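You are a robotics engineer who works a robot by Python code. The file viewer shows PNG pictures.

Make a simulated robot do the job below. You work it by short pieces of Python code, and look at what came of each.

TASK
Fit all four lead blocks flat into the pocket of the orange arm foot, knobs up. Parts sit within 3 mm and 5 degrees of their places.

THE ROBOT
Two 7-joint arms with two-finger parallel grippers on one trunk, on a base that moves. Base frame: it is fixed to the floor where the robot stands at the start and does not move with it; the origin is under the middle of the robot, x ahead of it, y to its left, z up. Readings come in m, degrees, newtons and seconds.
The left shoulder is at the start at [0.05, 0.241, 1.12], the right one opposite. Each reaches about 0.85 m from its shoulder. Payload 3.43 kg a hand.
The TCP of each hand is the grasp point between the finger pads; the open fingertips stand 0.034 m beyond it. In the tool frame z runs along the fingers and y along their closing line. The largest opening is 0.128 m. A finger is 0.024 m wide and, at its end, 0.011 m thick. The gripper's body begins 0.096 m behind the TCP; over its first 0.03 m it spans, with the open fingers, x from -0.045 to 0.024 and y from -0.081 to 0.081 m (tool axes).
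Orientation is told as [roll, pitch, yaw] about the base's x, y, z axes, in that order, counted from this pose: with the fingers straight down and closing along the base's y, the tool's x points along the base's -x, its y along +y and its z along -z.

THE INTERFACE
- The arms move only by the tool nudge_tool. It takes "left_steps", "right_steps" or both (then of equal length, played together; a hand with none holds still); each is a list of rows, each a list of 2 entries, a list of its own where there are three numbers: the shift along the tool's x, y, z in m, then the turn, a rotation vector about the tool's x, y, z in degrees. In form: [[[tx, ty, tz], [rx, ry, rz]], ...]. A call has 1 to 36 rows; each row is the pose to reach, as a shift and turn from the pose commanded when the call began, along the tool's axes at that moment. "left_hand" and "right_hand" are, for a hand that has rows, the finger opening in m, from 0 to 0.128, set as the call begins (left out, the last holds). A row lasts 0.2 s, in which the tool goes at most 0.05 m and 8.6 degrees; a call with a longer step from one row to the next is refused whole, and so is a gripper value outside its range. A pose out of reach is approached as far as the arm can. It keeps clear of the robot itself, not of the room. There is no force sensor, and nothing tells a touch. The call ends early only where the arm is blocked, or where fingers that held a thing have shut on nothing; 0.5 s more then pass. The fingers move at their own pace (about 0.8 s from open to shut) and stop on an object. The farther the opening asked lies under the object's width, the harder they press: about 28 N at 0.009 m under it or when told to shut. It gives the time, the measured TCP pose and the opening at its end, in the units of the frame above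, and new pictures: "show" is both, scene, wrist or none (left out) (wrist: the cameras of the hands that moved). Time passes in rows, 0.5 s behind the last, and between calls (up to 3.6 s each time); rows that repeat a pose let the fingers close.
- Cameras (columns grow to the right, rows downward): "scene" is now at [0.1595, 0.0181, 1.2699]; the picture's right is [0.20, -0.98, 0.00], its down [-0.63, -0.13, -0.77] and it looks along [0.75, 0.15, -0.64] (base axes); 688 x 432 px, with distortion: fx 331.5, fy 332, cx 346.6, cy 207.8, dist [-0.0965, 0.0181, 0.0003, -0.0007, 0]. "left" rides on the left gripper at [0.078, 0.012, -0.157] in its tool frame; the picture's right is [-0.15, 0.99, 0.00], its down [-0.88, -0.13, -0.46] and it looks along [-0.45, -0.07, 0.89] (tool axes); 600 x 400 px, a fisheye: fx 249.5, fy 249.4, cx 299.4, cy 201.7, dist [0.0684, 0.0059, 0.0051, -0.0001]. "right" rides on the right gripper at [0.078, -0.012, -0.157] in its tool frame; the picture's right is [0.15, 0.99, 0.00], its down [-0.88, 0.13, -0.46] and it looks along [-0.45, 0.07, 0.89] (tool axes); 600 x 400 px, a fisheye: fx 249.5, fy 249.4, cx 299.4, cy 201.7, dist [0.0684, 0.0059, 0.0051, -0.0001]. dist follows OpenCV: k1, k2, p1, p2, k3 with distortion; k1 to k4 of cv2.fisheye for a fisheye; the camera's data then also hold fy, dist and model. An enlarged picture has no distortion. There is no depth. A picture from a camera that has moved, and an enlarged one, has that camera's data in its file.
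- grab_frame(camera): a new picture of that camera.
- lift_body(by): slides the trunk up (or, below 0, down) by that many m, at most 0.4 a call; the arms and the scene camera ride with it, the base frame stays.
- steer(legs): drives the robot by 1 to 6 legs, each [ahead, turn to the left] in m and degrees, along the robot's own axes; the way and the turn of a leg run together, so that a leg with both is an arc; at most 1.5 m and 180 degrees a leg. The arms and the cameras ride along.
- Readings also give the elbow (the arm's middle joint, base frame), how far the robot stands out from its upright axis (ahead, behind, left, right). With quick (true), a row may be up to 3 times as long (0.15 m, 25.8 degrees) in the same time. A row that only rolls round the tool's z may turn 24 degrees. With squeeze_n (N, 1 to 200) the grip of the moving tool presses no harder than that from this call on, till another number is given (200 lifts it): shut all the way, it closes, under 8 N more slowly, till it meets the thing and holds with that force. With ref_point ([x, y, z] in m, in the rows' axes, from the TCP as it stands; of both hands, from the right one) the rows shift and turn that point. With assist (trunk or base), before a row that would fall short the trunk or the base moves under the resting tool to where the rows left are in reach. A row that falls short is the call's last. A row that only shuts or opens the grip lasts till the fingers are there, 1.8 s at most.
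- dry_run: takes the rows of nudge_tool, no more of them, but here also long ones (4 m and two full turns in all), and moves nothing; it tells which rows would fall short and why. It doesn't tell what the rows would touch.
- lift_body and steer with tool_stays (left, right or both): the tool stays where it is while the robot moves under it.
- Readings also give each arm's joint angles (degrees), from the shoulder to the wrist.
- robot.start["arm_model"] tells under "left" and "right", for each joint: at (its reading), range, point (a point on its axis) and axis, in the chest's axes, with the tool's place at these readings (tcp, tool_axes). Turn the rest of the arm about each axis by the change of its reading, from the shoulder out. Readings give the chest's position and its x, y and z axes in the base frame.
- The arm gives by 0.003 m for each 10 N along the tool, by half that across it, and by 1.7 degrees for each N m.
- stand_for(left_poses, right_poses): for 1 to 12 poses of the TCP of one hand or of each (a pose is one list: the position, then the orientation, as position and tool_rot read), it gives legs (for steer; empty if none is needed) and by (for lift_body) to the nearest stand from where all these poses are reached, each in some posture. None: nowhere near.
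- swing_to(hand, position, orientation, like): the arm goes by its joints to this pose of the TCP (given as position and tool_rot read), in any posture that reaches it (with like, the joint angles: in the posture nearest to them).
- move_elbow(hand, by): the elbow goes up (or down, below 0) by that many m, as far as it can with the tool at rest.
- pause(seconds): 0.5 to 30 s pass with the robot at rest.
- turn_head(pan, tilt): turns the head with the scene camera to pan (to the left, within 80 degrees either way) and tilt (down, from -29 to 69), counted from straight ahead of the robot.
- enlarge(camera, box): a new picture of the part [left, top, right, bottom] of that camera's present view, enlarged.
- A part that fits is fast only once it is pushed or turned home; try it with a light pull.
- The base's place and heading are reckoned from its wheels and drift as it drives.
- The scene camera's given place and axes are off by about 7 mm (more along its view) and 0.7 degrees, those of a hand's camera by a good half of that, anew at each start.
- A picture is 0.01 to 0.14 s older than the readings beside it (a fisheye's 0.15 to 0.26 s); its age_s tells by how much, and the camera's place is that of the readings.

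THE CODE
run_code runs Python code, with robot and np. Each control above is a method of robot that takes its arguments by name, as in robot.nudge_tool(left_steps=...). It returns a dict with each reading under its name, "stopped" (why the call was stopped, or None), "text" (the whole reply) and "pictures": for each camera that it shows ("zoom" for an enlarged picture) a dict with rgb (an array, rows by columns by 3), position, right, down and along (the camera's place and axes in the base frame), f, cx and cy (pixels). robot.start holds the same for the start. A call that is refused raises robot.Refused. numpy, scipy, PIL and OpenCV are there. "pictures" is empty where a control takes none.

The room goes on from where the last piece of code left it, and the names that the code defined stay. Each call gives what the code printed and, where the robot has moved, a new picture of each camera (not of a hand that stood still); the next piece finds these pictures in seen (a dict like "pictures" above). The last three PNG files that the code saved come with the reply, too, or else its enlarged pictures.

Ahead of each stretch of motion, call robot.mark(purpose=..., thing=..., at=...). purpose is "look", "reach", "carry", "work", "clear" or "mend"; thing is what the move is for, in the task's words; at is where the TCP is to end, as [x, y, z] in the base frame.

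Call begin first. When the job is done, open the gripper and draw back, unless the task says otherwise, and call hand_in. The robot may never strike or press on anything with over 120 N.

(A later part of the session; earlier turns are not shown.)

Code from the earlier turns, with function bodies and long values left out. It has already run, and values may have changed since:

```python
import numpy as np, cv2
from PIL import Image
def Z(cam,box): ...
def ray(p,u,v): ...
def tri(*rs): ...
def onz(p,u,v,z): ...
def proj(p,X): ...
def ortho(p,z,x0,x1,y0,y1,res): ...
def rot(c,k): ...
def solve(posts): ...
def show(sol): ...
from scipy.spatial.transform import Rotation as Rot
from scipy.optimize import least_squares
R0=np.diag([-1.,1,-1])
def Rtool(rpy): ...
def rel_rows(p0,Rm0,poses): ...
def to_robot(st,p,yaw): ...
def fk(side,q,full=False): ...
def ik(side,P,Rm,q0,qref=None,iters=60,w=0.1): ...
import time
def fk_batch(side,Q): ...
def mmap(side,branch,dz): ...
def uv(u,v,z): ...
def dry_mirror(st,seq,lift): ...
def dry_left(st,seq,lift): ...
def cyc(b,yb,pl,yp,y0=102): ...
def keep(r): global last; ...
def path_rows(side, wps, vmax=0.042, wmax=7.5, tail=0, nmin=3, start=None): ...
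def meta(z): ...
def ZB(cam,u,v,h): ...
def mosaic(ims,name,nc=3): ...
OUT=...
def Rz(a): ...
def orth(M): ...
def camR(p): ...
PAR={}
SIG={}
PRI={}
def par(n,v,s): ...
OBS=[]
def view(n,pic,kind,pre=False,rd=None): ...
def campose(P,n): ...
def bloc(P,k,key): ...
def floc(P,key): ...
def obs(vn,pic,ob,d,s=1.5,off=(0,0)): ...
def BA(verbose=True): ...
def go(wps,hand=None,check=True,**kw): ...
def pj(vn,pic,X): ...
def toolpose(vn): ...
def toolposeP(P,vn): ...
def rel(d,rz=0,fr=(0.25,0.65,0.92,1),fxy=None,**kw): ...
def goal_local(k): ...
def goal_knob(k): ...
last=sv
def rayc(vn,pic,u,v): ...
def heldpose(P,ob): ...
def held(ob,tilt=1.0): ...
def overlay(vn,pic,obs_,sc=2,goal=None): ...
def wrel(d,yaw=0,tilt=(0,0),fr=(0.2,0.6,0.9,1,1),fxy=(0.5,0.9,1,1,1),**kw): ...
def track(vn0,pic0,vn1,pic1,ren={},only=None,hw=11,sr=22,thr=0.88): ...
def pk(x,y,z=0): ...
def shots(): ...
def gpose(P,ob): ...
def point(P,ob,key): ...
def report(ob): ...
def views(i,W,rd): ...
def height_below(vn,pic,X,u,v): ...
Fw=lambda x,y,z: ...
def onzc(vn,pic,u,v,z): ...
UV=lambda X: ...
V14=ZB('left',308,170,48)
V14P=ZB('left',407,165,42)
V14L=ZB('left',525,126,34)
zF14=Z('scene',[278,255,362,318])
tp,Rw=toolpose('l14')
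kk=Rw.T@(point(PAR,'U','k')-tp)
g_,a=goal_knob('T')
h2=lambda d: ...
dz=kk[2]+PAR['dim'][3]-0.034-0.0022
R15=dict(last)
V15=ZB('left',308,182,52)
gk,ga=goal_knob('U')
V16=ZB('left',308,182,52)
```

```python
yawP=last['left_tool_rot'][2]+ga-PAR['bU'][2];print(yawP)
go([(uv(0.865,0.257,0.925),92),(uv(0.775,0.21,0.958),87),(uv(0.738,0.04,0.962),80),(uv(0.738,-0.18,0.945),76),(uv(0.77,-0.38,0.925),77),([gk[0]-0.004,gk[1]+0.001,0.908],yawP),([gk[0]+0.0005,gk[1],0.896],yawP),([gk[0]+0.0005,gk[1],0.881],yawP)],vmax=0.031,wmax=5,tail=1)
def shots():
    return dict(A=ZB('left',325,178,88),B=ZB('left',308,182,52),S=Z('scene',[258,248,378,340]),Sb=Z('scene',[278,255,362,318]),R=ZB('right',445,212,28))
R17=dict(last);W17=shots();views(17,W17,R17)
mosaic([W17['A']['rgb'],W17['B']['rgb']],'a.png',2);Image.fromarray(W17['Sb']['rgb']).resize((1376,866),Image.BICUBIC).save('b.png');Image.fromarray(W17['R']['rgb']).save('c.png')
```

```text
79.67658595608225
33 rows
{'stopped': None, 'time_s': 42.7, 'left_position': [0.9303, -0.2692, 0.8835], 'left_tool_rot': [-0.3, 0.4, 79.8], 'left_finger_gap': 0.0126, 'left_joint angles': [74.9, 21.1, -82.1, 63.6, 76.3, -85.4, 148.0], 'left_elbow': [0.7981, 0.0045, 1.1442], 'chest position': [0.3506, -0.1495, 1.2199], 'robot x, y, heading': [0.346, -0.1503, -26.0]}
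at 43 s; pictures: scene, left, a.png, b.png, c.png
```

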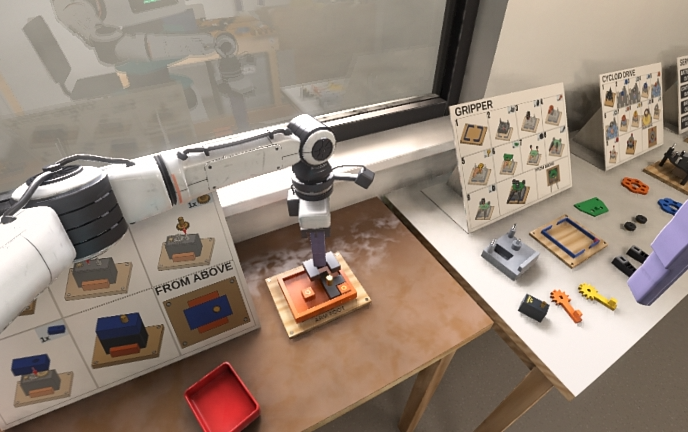

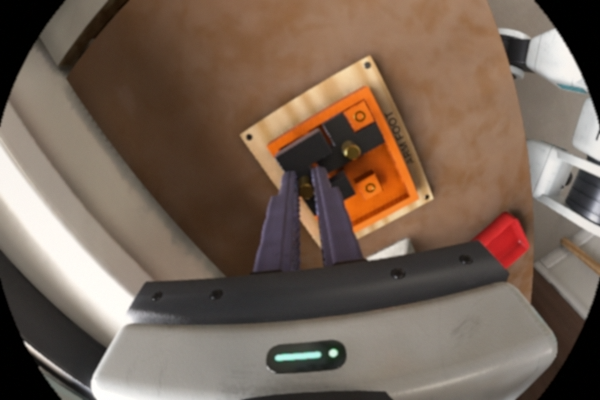

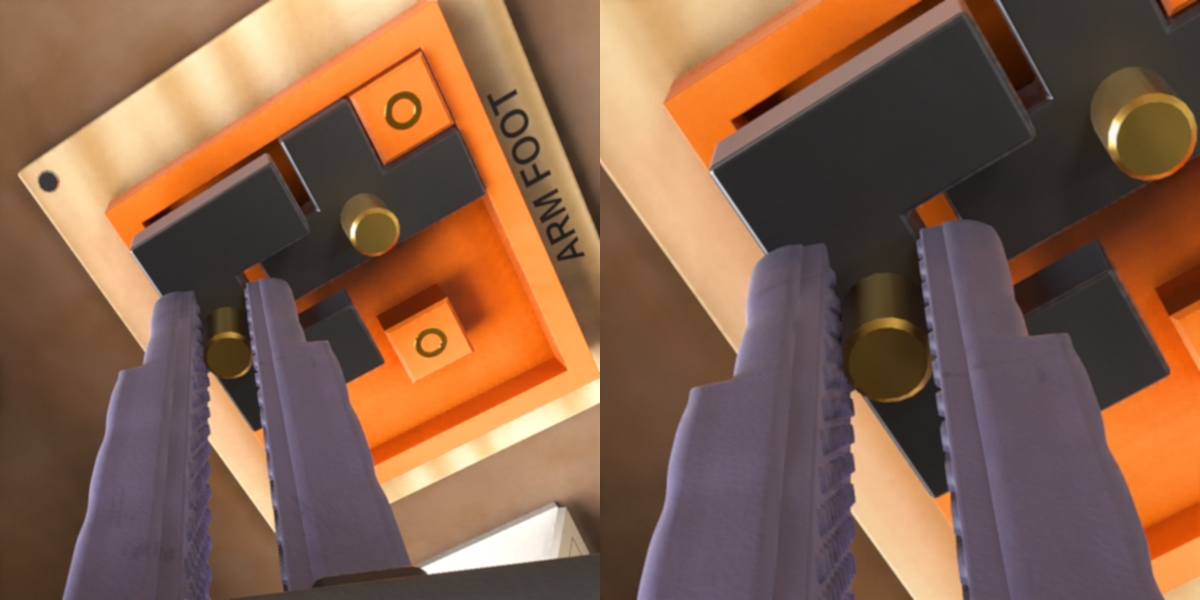

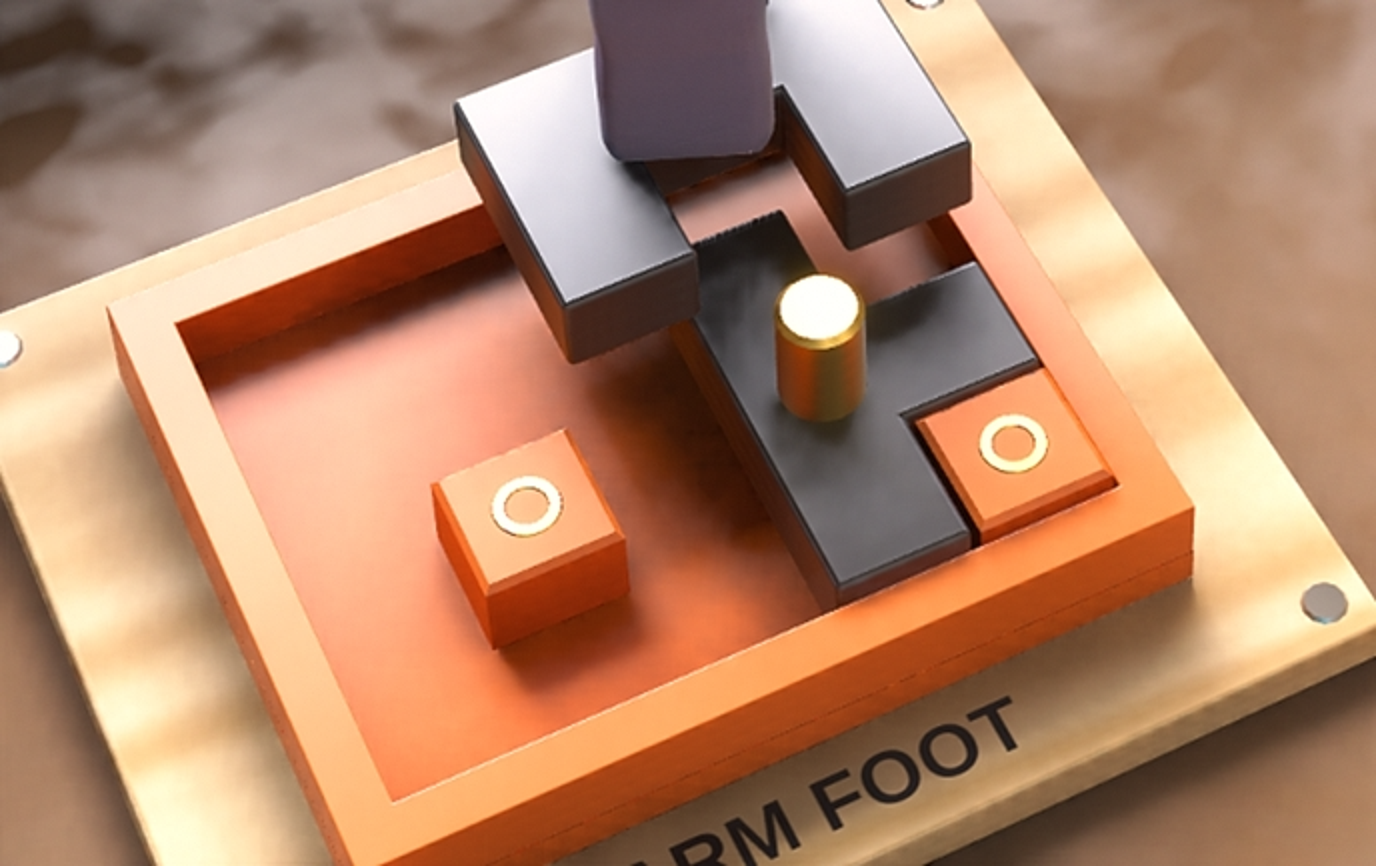

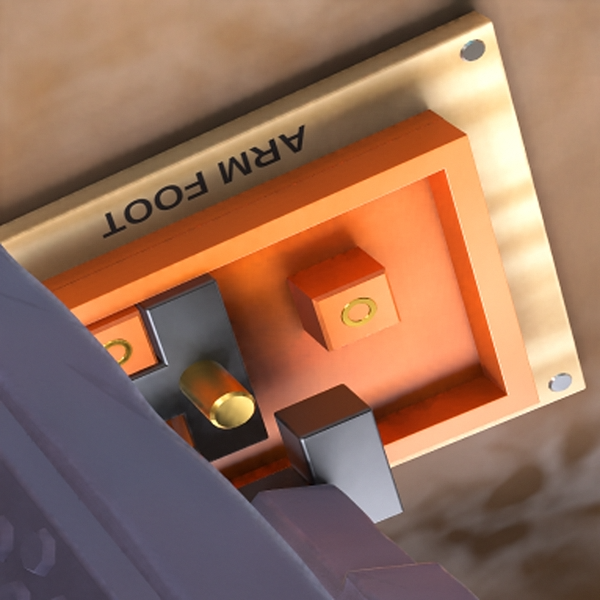

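```python
def grip_par(n,vn,ob):
    tp,Rw=toolpose(vn);X=point(PAR,ob,'k')*[1,1,0]+[0,0,PAR['zt'][0]];yw=Rot.from_matrix(Rw@R0).as_euler('xyz',degrees=True)[2]
    t=Rw.T@(X-tp);par(n,[t[0],0,t[2],PAR['b'+ob][2]-yw,0,0],[.002,.001,.0015,3,.4,.6])
grip_par('gU1','l15','U');g_='gU1@l17'
obs('l17',W17['A'],'F',{'oBR':(106,211),'iBR':(143,222),'iFR':(421,48),'iFL':(568,369),'p2':(402,110),'p1':(431,343)},1);obs('l17',W17['A'],'free',{'FBR':(48,181)},1)
obs('l17',W17['A'],'hT',{(2,0):(279,136),(2,1):(319,210),(1,0):(347,98),(1,1):(384,169),(0,1):(454,128),(0,2):(486,192),'k':(374,232)},1)
obs('l17',W17['B'],'F',{'oBR':(664,102),'iBR':(731,120)},off=(600,0));obs('l17',W17['B'],'hT',{(2,1):(1053,98),'k':(1151,138)},off=(600,0))
UB={(0,0):(570,372),(1,0):(511,266),(2,1):(300,214),(2,0):(435,135),(3,0):(363,11),(3,2):(108,171),(0,2):(333,498),'k':(287,361)}
obs('l17',W17['B'],g_,UB)
SFIX=h2({'iBL':(176,323),'iFR':(1119,486),'iFL':(393,802),'oFR':(1195,508),'oBL':(108,306),'p1':(527,505),'p2':(1014,443),'qFR':(1192,577)})
obs('s17',W17['Sb'],'F',SFIX,1)
obs('s17',W17['Sb'],g_,h2({(0,2):(454,101),(0,0):(566,307),(1,0):(697,251),(2,0):(846,192),(3,0):(971,141),(2,1):(784,86),(0,0,0):(571,365),(2,0,0):(848,252),(3,0,0):(972,200)}),1)
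obs('r17',W17['R'],'F',{'oFL':(468,134),'oBL':(540,403),'iFL':(443,169),'iBL':(507,394),'qFL':(429,108),'p1':(358,311)});obs('r17',W17['R'],'free',{'FFL':(472,50),'FBL':(560,382)})
obs('r17',W17['R'],'hT',{(0,1):(146,309),(0,2):(214,278),(3,2):(268,438),(1,1):(167,365),'k':(233,412)})
obs('r17',W17['R'],g_,{(0,0):(370,408),(1,0):(301,439),(0,2):(403,512),(0,0,0):(342,382),(1,0,0):(273,413)})
t0=time.time();BA(False);print(time.time()-t0,PAR['gU1'],PAR['Fd'],PAR['F'],PAR['dim']*1000)
report('hT');d,dy=report(g_)
Image.fromarray(overlay('l17',W17['A'],['hT','h'+g_[1:]][:1])).save('a.png')
```

```text
rms 0.7099440595105878
  out l12 F qFR [-3.9746  0.7042]
  out l17 hT (2, 0) [1.3577 4.9577]
9.401073455810547 [  -0.0003   -0.        0.0486 -157.0863   -0.1482   -0.0235] [0.1102 0.0884 0.008  0.0108 0.0032 0.017 ] [  0.8907  -0.2543 -77.4507   0.8228] [21.9789  0.8335 13.3616 18.1253]
hT to go: world [ 0.093   0.1479 -0.19  ] pocket [-0.1242  0.1229 -0.19  ] yaw 0.23 z axis [0.0084 0.0003] above rim -10.63
gU1@l17 to go: world [ -2.7447   0.5946 -22.6876] pocket [ -1.1767  -2.5499 -22.6876] yaw -0.14 z axis [-0.2188  0.439 ] above rim 11.87
at 43 s; pictures: a.png
```

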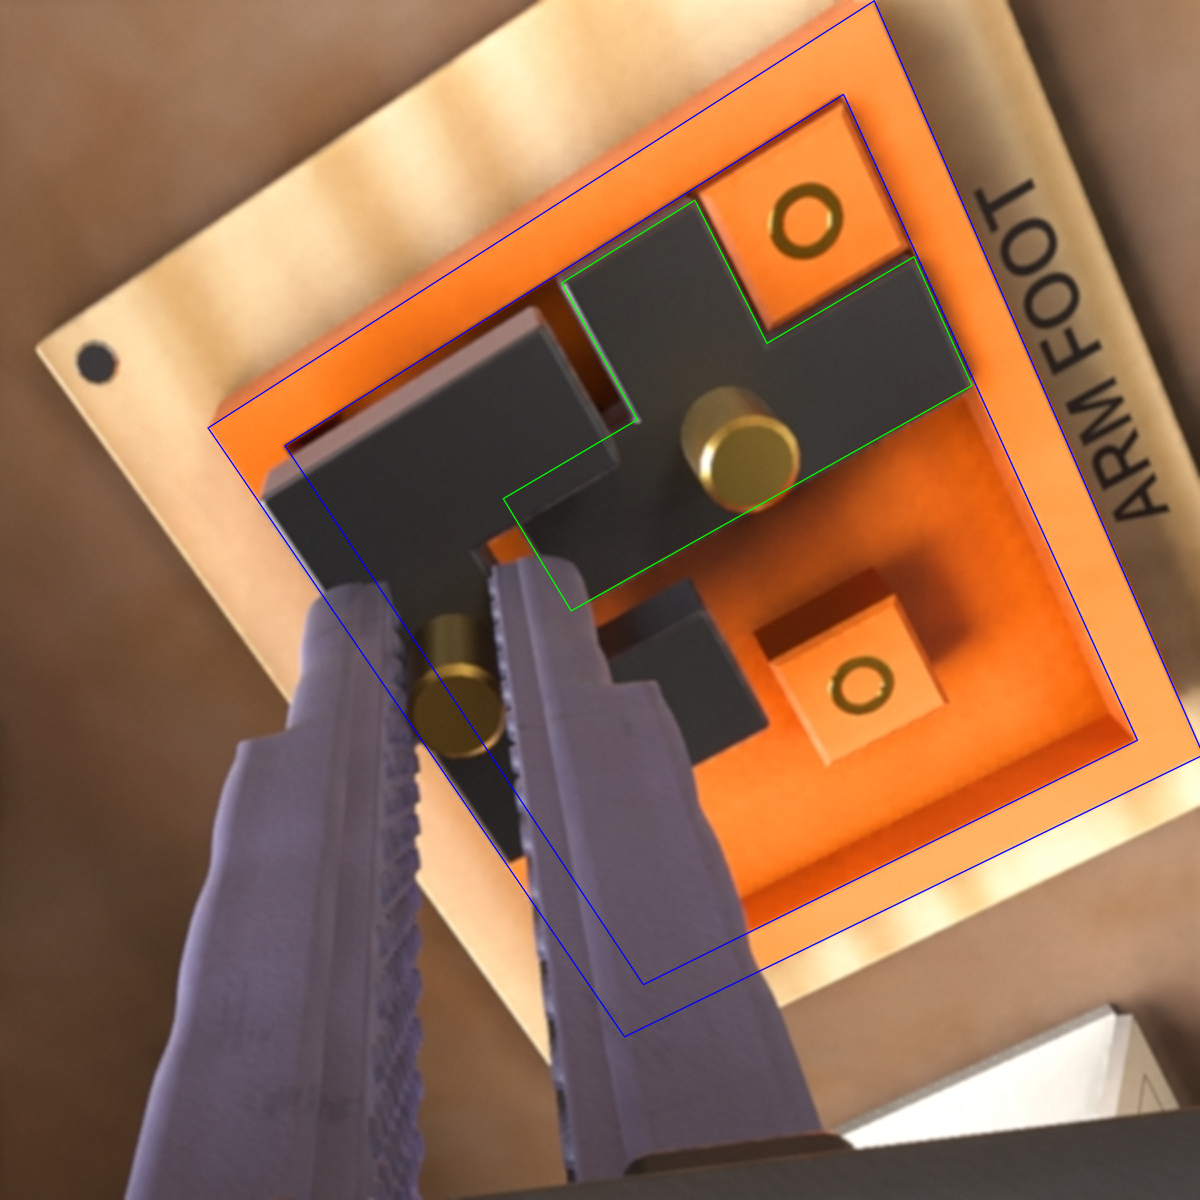

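```python
OBS[:]=[o for o in OBS if (o[0],o[4],o[5]) not in (('l17','hT',(2,0)),('l12','F','qFR'))]
wrel(pk(-1.18-0.2,-2.55-0.25,-9.8),-0.15,fr=(0.15,0.5,0.85,1,1),fxy=(0.55,0.95,1,1,1))
R18=dict(last);W18=shots();views(18,W18,R18)
def show3(W):
    mosaic([W['A']['rgb'],W['B']['rgb']],'a.png',2);Image.fromarray(W['Sb']['rgb']).resize((1376,866),Image.BICUBIC).save('b.png');Image.fromarray(W['R']['rgb']).save('c.png')
show3(W18)
```

```text
{'stopped': None, 'time_s': 43.8, 'left_position': [0.9269, -0.2667, 0.8747], 'left_tool_rot': [-0.2, 0.5, 79.9], 'left_finger_gap': 0.0126, 'left_joint angles': [74.0, 21.3, -82.3, 64.1, 75.8, -84.6, 148.3], 'left_elbow': [0.7981, 0.0022, 1.1399], 'chest position': [0.3506, -0.1495, 1.2199], 'robot x, y, heading': [0.346, -0.1503, -26.0]}
at 44 s; pictures: scene, left, a.png, b.png, c.png
```

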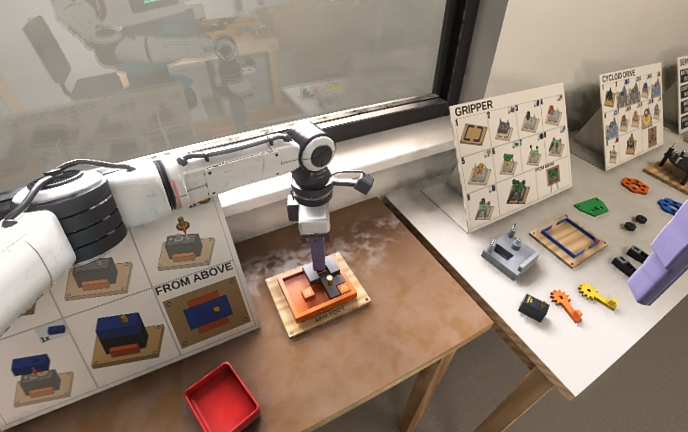

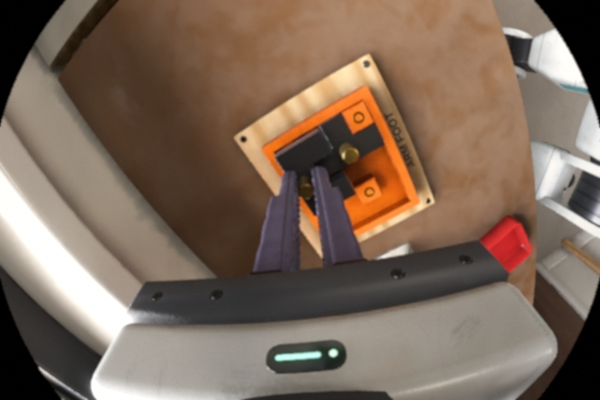

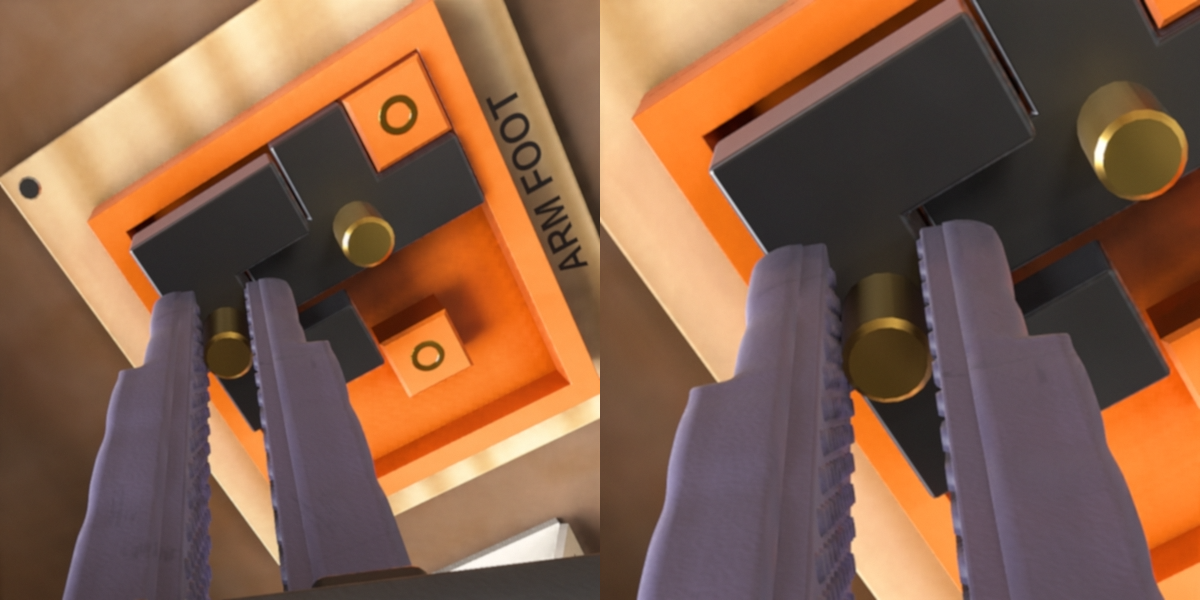

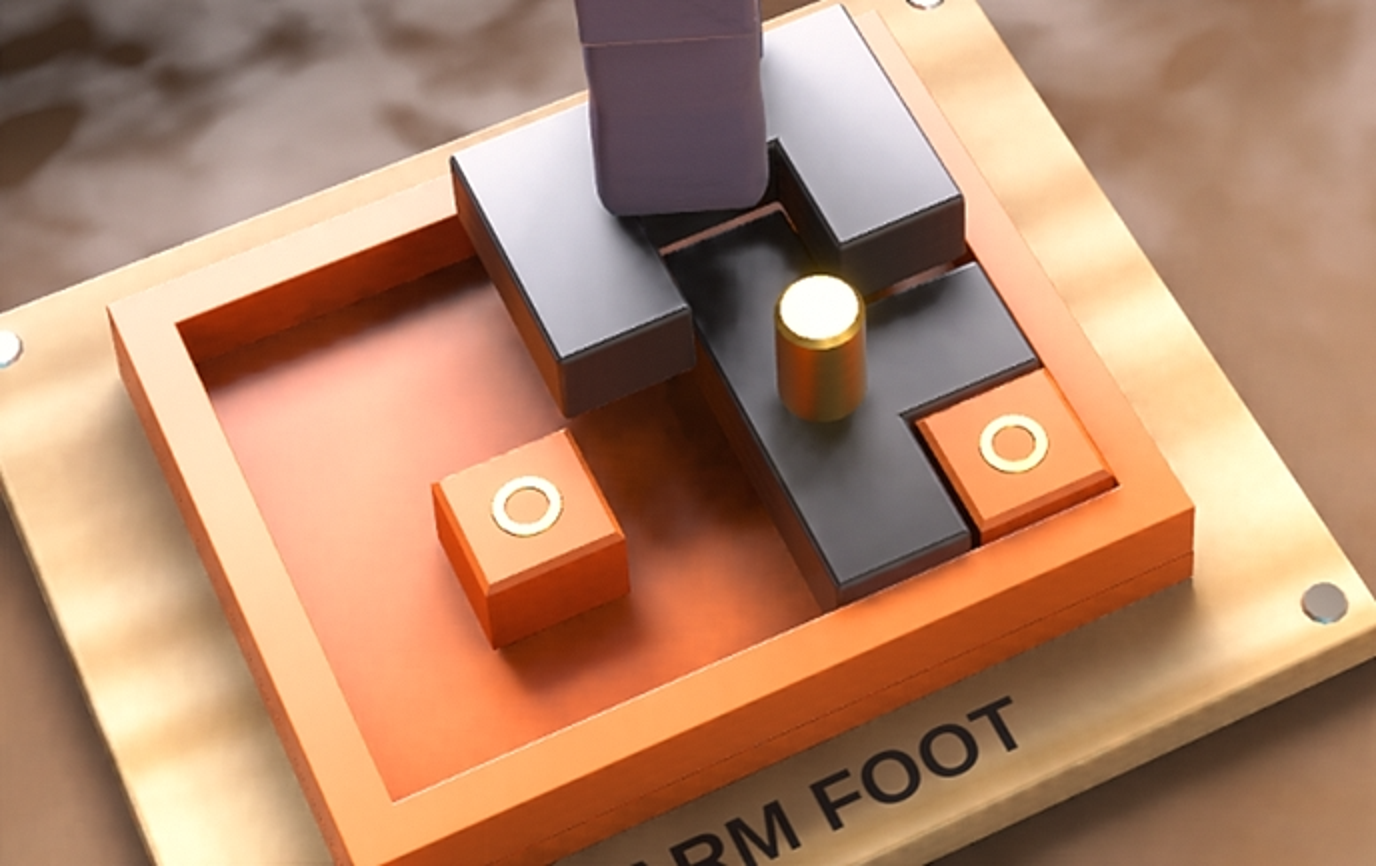

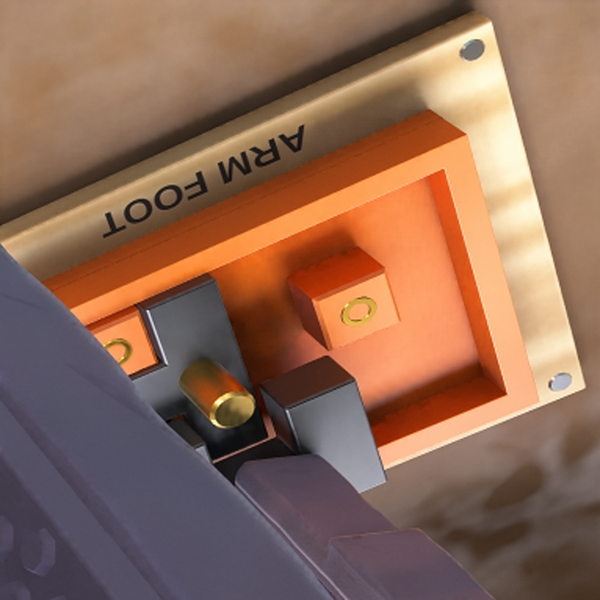

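```python
g_='gU1@l18'
obs('l18',W18['A'],'F',{'oBR':(87,220),'iBR':(126,231),'iFR':(416,49),'iFL':(571,383),'p2':(398,114),'p1':(428,356)},1);obs('l18',W18['A'],'free',{'FBR':(29,187)},1)
obs('l18',W18['A'],'hT',{(2,1):(311,219),(1,1):(380,176),(0,1):(453,134),(0,2):(485,200),'k':(368,242)},1)
obs('l18',W18['B'],'F',{'oBR':(632,117),'iBR':(702,136)},off=(600,0));obs('l18',W18['B'],'hT',{(2,1):(1038,113),'k':(1141,156)},off=(600,0))
obs('l18',W18['B'],g_,UB);obs('s18',W18['Sb'],'F',SFIX,1)
obs('s18',W18['Sb'],g_,h2({(0,2):(450,155),(0,0):(561,362),(1,0):(692,306),(2,0):(840,246),(3,0):(964,194),(2,1):(778,139),(3,2):(842,2),(0,0,0):(566,420)}),1)
def RFIX(i,W,dx=0,dy=0):
    obs('r%d'%i,W['R'],'F',{'oFL':(468,134),'oBL':(540,403),'iFL':(443,169),'iBL':(507,394),'qFL':(429,108),'p1':(358,311)},off=(-dx,-dy));obs('r%d'%i,W['R'],'free',{'FFL':(472,50),'FBL':(560,382)},off=(-dx,-dy))
RFIX(18,W18)
obs('r18',W18['R'],g_,{(0,0):(355,379),(1,0):(286,410),(0,2):(387,483),(0,0,0):(327,354),(1,0,0):(259,385)})
def LBA(free):
    # quick fit of a few parameters only
    sz=np.cumsum([0]+[len(PAR[n]) for n in free]);pri=np.concatenate([PRI[n] for n in free]);sg=np.concatenate([SIG[n] for n in free])
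    O=[o for o in OBS if 'v'+o[0] in free or o[4].split('@')[0] in free or 'b'+o[4] in free]
    def un(x): x=pri+x*sg;return {**PAR,**{n:x[sz[i]:sz[i+1]] for i,n in enumerate(free)}}
    def res(x):
        P=un(x);C={n:campose(P,n) for n in {o[0] for o in O}};out=[]
        for vn,f,cx,cy,ob,key,u,v,s in O:
            t,R=C[vn];c_=(point(P,ob,key)-t)@R;out+=[(f*c_[0]/c_[2]+cx-u)/s,(f*c_[1]/c_[2]+cy-v)/s]
        return np.r_[out,x]
    s=least_squares(res,(np.concatenate([PAR[n] for n in free])-pri)/sg,loss='soft_l1',f_scale=2.5);PAR.update(un(s.x))
    rr=s.fun[:2*len(O)].reshape(-1,2);print('rms',np.sqrt((rr**2).mean()))
    for o,e_ in zip(O,rr):
        if np.abs(e_).max()>2.5: print('  out',o[0],o[4],o[5],e_*o[8])
LBA(['vl18','vs18','vr18','vl17','vs17','vr17','gU1']);report('gU1@l17');d,dy=report(g_)
```

```text
rms 0.8220325192604074
  out l17 F oBR [-2.601   2.6162]
  out l17 hT (0, 1) [ 2.6245 -0.0325]
gU1@l17 to go: world [ -2.7602   0.6376 -22.7552] pocket [ -1.2221  -2.5557 -22.7552] yaw -0.11 z axis [-0.1827  0.5383] above rim 11.93
gU1@l18 to go: world [  0.3769  -0.5648 -13.3429] pocket [  0.6332   0.2452 -13.3429] yaw -0.14 z axis [-0.0183  0.5676] above rim 2.52
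at 44 s; pictures: none, as the robot has not moved
```

```python
wrel(pk(0.25,0,-13.9),-0.1,fr=(0.08,0.3,0.6,0.85,0.97,1),fxy=(0.3,0.6,1,1,1,1))
R19=dict(last);W19=shots();views(19,W19,R19);show3(W19)
```

```text
{'stopped': None, 'time_s': 45.1, 'left_position': [0.9273, -0.2681, 0.8625], 'left_tool_rot': [-0.1, 0.3, 79.8], 'left_finger_gap': 0.0126, 'left_joint angles': [72.9, 20.5, -82.4, 62.5, 75.1, -83.6, 147.7], 'left_elbow': [0.799, -0.0036, 1.1345], 'chest position': [0.3502, -0.1494, 1.22], 'robot x, y, heading': [0.346, -0.1503, -26.0]}
at 45 s; pictures: scene, left, a.png, b.png, c.png
```

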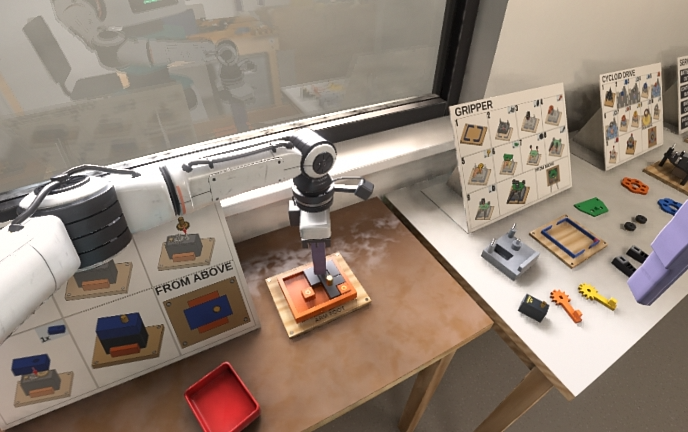

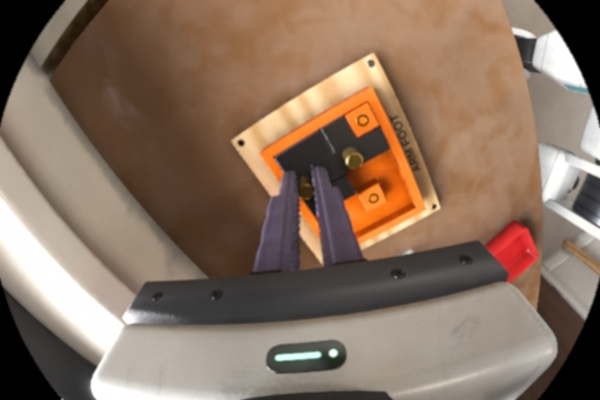

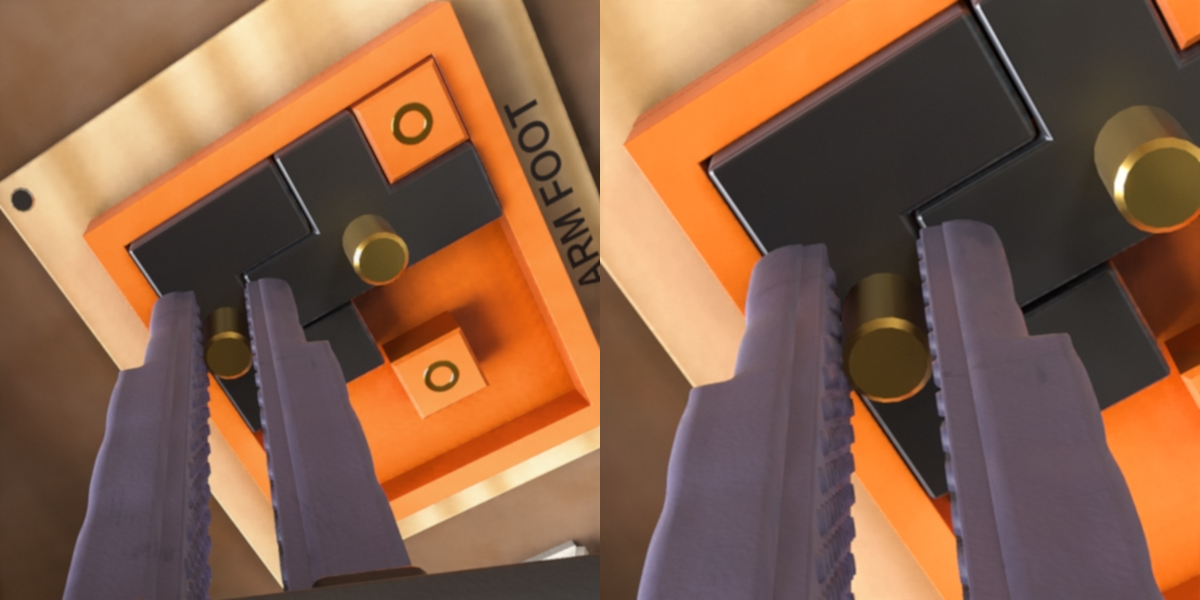

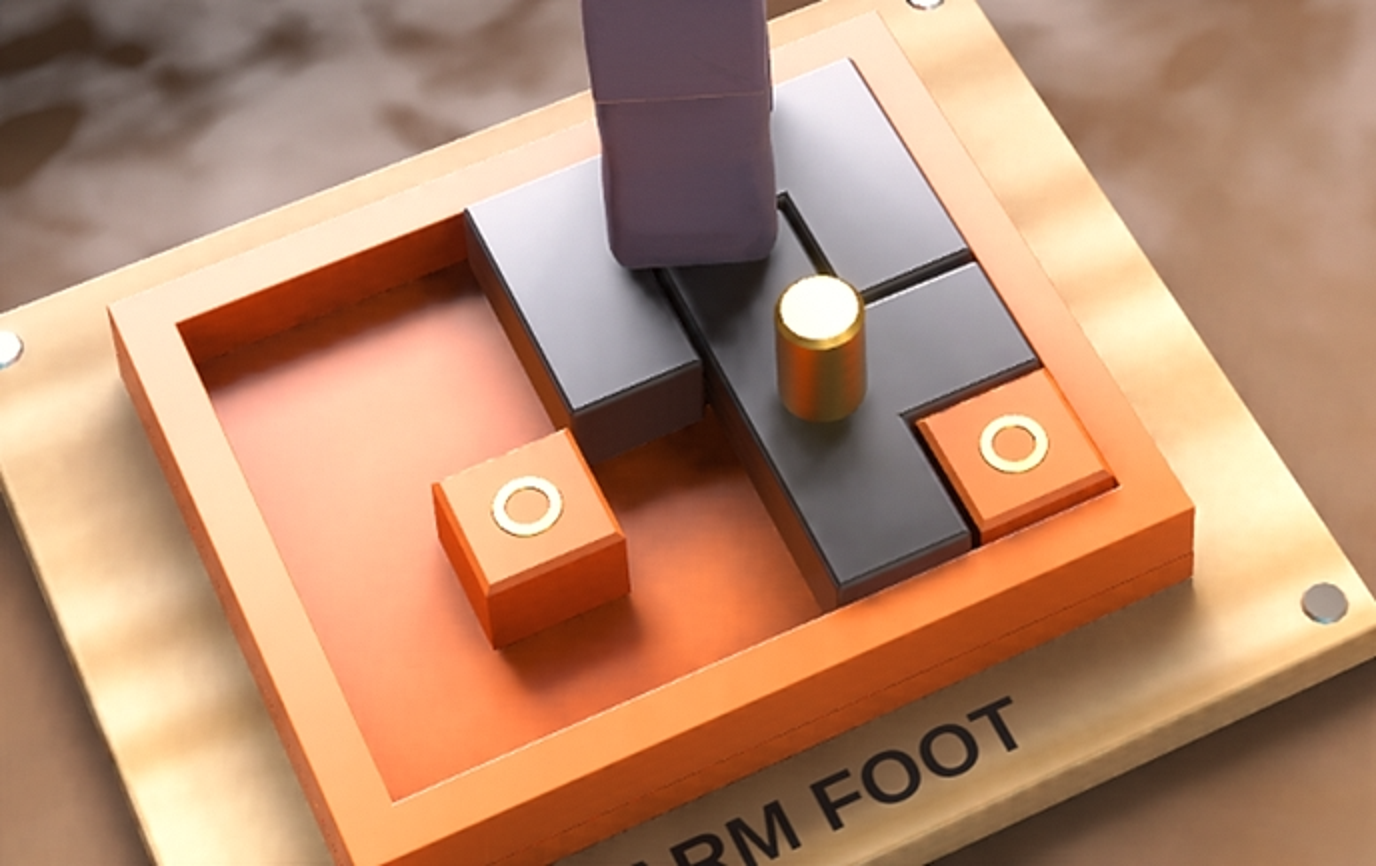

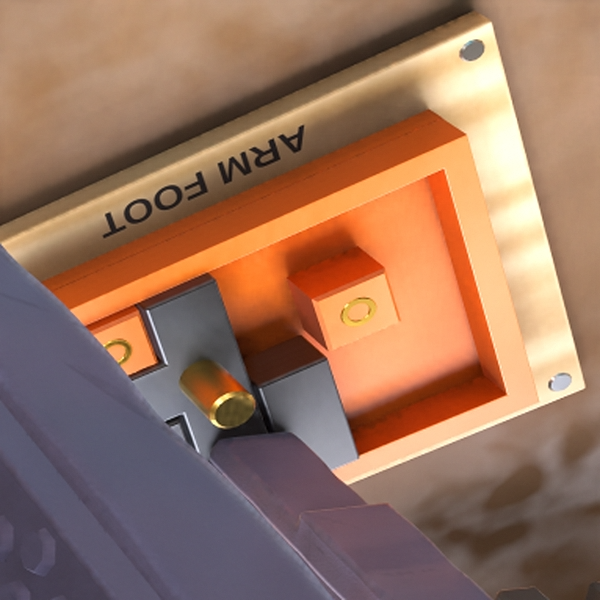

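```python
p=last['left_position']
robot.mark(purpose='clear',thing='U-shaped lead block',at=[p[0],p[1],0.895])
keep(robot.nudge_tool(left_steps=[[[0,0,0],[0,0,0]]],left_hand=0.028))
kP=point(PAR,'P','k');p=last['left_position']
robot.mark(purpose='reach',thing='P-shaped lead block',at=[kP[0],kP[1],0.848])
go([([p[0],p[1],0.896],79.8),(uv(0.775,-0.37,0.942),72),(uv(0.738,-0.18,0.958),52),(uv(0.738,0.04,0.96),32),(uv(0.765,0.21,0.945),16),([kP[0],kP[1]-0.002,0.897],12),([kP[0],kP[1],0.879],12)],hand=0.036,tail=1,vmax=0.045)
R20=dict(last);V20=ZB('left',308,170,48);V20L=ZB('left',290,40,38);mosaic([V20['rgb'],V20L['rgb']],'a.png',2)
view('l20',V20,'mL',False,R20)
for key in OUT['P']+['k']: print(key,pj('l20',V20,point(PAR,'P',key)).round(1))
zF20=Z('scene',[278,255,362,318]);view('s20',zF20,'mS');Image.fromarray(zF20['rgb']).resize((1376,866),Image.BICUBIC).save('b.png')
```

```text
{'stopped': None, 'time_s': 45.7, 'left_position': [0.9277, -0.2685, 0.8622], 'left_tool_rot': [-0.1, 0.2, 79.8], 'left_finger_gap': 0.0285, 'left_joint angles': [72.9, 20.3, -82.4, 62.1, 75.2, -83.6, 147.4], 'left_elbow': [0.7981, 0.001, 1.1357], 'chest position': [0.35, -0.1494, 1.22], 'robot x, y, heading': [0.346, -0.1503, -26.0]}
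23 rows
{'stopped': None, 'time_s': 50.5, 'left_position': [0.7242, 0.4428, 0.8765], 'left_tool_rot': [-0.2, 0.3, 11.8], 'left_finger_gap': 0.0363, 'left_joint angles': [80.2, 125.6, -108.7, 86.9, 98.1, -64.2, -3.6], 'left_elbow': [0.47, 0.3517, 1.2437], 'chest position': [0.3501, -0.1495, 1.2203], 'robot x, y, heading': [0.3459, -0.1503, -26.0]}
(1, 0) [[288.5 136.8]]
(3, 0) [[ 49.9 272.3]]
(3, 2) [[189.  485.1]]
(0, 2) [[542.3 302.3]]
(0, 1) [[486.  191.1]]
(1, 1) [[357.4 260.6]]
k [[280.1 354. ]]
at 51 s; pictures: scene, left, a.png, b.png
```

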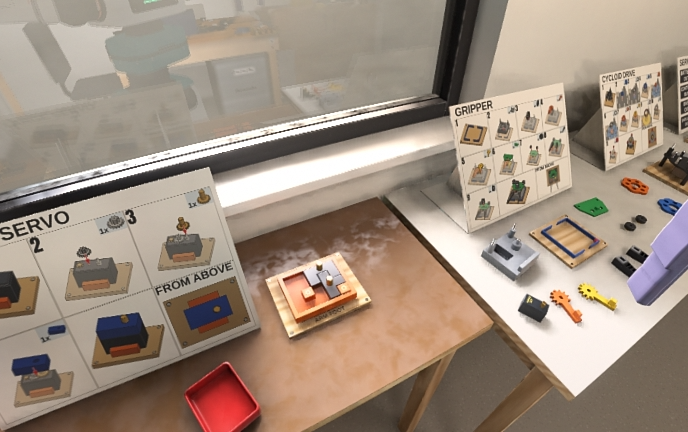

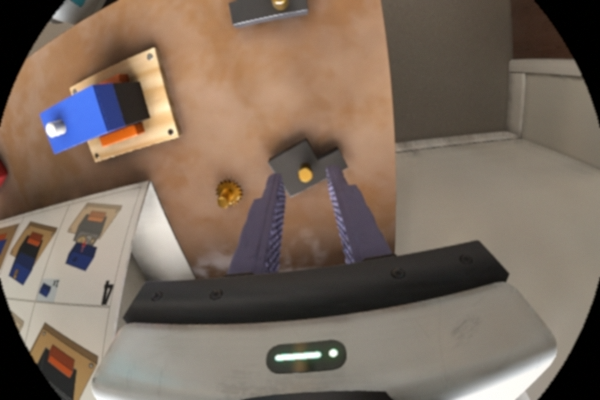

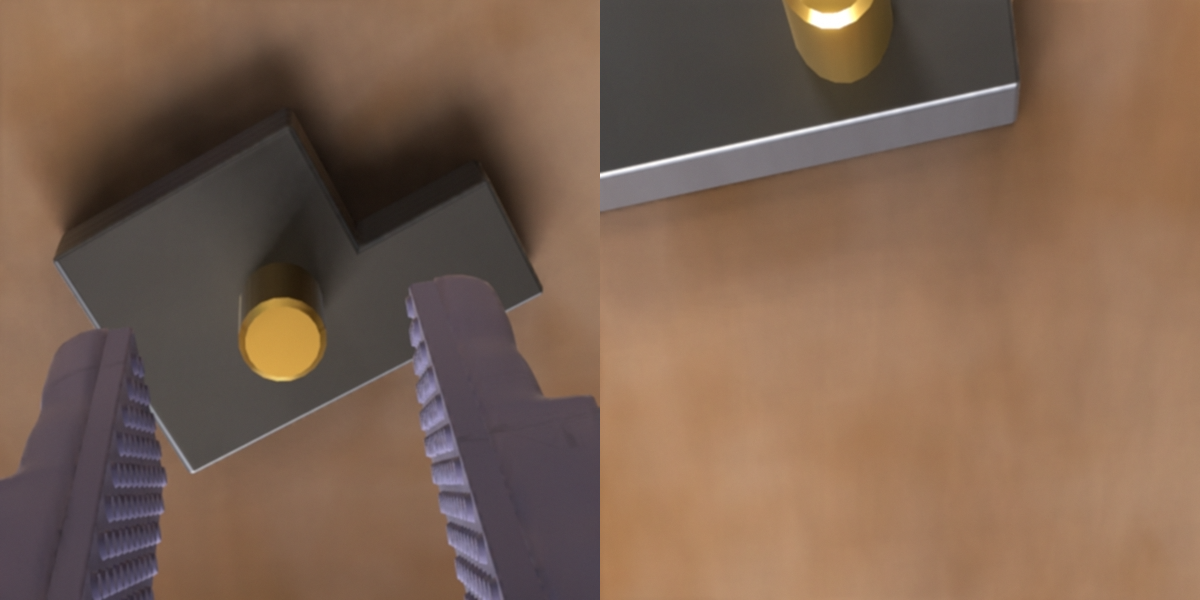

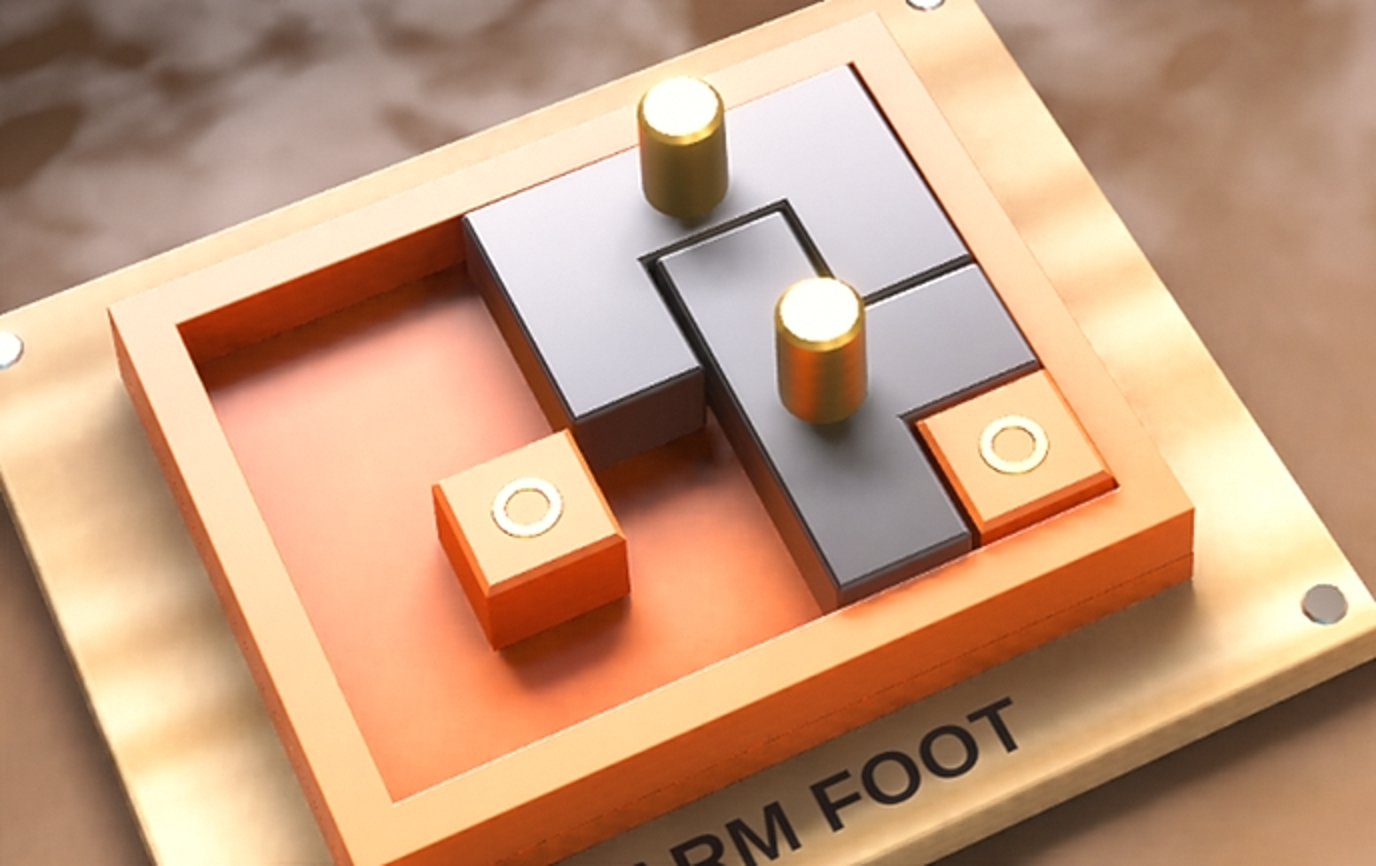

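```python
obs('l20',V20,'P',{(1,0):(291,123),(3,0):(53,261),(3,2):(192,473),(0,2):(544,291),(0,1):(486,177),(1,1):(358,249),'k':(282,340)})
obs('s20',zF20,'F',SFIX,1,off=(0,-0.8))
g_,a=goal_knob('U');par('hU',[g_[0],g_[1],PAR['hT'][2],a,0,0],[.003,.003,.0003,3,.05,.05])
obs('s20',zF20,'hU',h2({(0,2):(463,214),(3,2):(849,63),(3,0):(971,254),(2,1):(787,199),(1,1):(640,260),(1,0):(703,369),(0,0):(576,421),'k':(681,105)}),1)
LBA(['vl20','vs20','hU','bP','kP']);report('hU')
tp,Rw=toolpose('l20');kk=Rw.T@(point(PAR,'P','k')-tp);print(tp,'knob in tool',kk*1000,point(PAR,'P','k'),PAR['bP'])
dz=kk[2]+PAR['dim'][3]-0.034-0.0024;print(dz)
assert 0.024<dz<0.032
rel([kk[0],kk[1],dz],fr=(0.15,0.5,0.83,0.97,1),fxy=(0.5,0.95,1,1,1))
keep(robot.nudge_tool(left_steps=[[[0,0,0],[0,0,0]]],left_hand=0.0))
R21=dict(last);V21=ZB('left',308,182,52);Image.fromarray(V21['rgb']).save('a.png')
view('l21',V21,'mL',False,R21)
for key in OUT['P']+['k']: print(key,pj('l21',V21,point(PAR,'P',key)).round(1))
```

```text
rms 0.6616796053439855
hU to go: world [ 0.6813 -0.1773 -0.1812] pocket [ 0.3211  0.6265 -0.1812] yaw -0.54 z axis [0.0004 0.0014] above rim -10.64
[0.7258 0.4424 0.8771] knob in tool [ 1.9679  0.5188 46.8083] [0.7236 0.4422 0.8303] [  0.6832   0.461  -57.5305]
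0.028533561673688687
{'stopped': None, 'time_s': 51.7, 'left_position': [0.7219, 0.4437, 0.8473], 'left_tool_rot': [-0.1, 0.3, 11.8], 'left_finger_gap': 0.0363, 'left_joint angles': [82.1, 123.6, -114.6, 85.0, 98.2, -59.8, -4.0], 'left_elbow': [0.4801, 0.3563, 1.2362], 'chest position': [0.3503, -0.1494, 1.2203], 'robot x, y, heading': [0.346, -0.1503, -26.0]}
{'stopped': None, 'time_s': 52.5, 'left_position': [0.7223, 0.4434, 0.8474], 'left_tool_rot': [-0.3, -0.1, 11.8], 'left_finger_gap': 0.0124, 'left_joint angles': [82.2, 123.8, -114.6, 85.1, 98.2, -59.5, -4.1], 'left_elbow': [0.4794, 0.3543, 1.2352], 'chest position': [0.3502, -0.1495, 1.2203], 'robot x, y, heading': [0.346, -0.1503, -26.0]}
(1, 0) [[292.2 135. ]]
(3, 0) [[ 44.4 272.4]]
(3, 2) [[189.2 485.7]]
(0, 2) [[554.7 303.4]]
(0, 1) [[497.7 190.7]]
(1, 1) [[363.4 261.1]]
k [[283.2 363.1]]
at 53 s; pictures: scene, left, a.png
```

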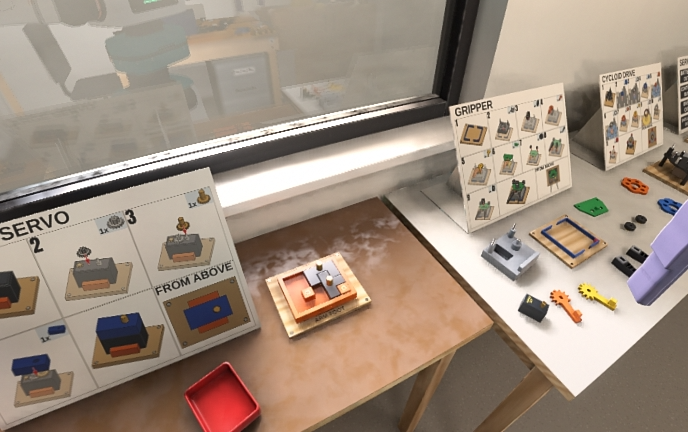

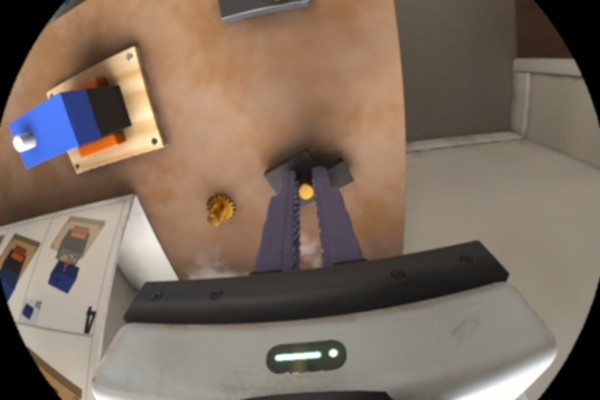

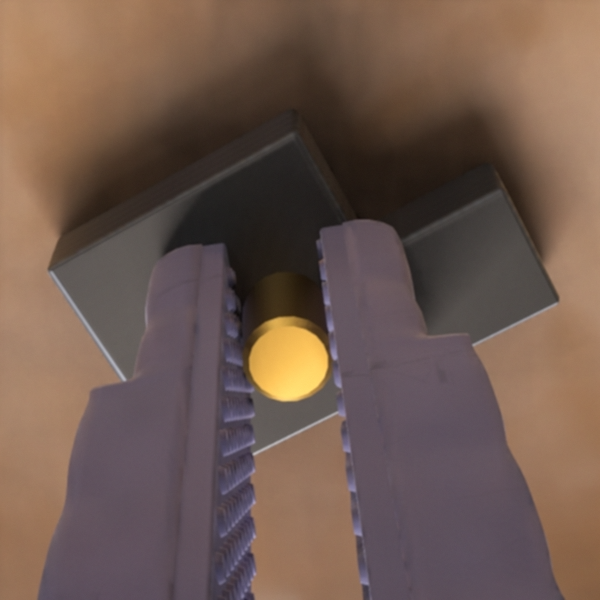

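```python
obs('l21',V21,'P',{(1,0):(298,132),(3,0):(47,270),(0,2):(561,301),(0,1):(503,188),'k':(288,360)})
LBA(['vl21']);grip_par('gP1','l21','P');print(PAR['gP1'])
gk,ga=goal_knob('P');yawP=last['left_tool_rot'][2]+ga-PAR['bP'][2];print(gk,yawP)
def lift_go(wps,**kw):
    rows=path_rows('left',wps,**kw)
    k=next(i for i,r_ in enumerate(rows) if -r_[0][2]>0.018)
    z=rows[k][0][2]
    rows=[[[0,0,z*f],[0,0,0]] for f in (0.06,0.22,0.52)]+rows[k:]
    print(len(rows),np.round([r_[0] for r_ in rows[:6]],4).tolist())
    d=robot.dry_run(left_steps=rows)['text']
    if 'every row' not in d: print('DRY',d);return None
    return keep(robot.nudge_tool(left_steps=rows))
robot.mark(purpose='carry',thing='P-shaped lead block',at=[gk[0],gk[1],0.861])
p=last['left_position']
r=lift_go([([p[0],p[1],0.89],12),(uv(0.768,0.21,0.953),17),(uv(0.738,0.04,0.962),34),(uv(0.738,-0.18,0.945),60),(uv(0.765,-0.35,0.925),77),([gk[0]-0.006,gk[1],0.903],yawP),([gk[0]-0.001,gk[1],0.881],yawP)],vmax=0.032,wmax=5,tail=1)
if r:
    def shots():
        return dict(A=ZB('left',300,135,92),B=ZB('left',308,182,52),S=Z('scene',[258,248,378,340]),Sb=Z('scene',[278,255,362,318]),R=ZB('right',445,212,28))
    R22=dict(last);W22=shots();views(22,W22,R22);show3(W22)
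```

```text
rms 0.4370168256475051
[ -0.0003   0.       0.0485 -69.4155   0.       0.    ]
[ 0.8983 -0.2168  0.8434] 81.87970500812435
31 [[0.0, 0.0, -0.0019], [0.0, 0.0, -0.007], [0.0, 0.0, -0.0165], [-0.0001, -0.0002, -0.0317], [0.0033, -0.0069, -0.0618], [0.0133, -0.0275, -0.0835]]
{'stopped': None, 'time_s': 58.9, 'left_position': [0.898, -0.2177, 0.8774], 'left_tool_rot': [-0.1, 0.1, 81.7], 'left_finger_gap': 0.0124, 'left_joint angles': [71.0, 32.6, -80.2, 81.9, 74.2, -87.0, 156.2], 'left_elbow': [0.7955, 0.0643, 1.1366], 'chest position': [0.3503, -0.1503, 1.2202], 'robot x, y, heading': [0.346, -0.1503, -26.0]}
at 59 s; pictures: scene, left, a.png, b.png, c.png
```

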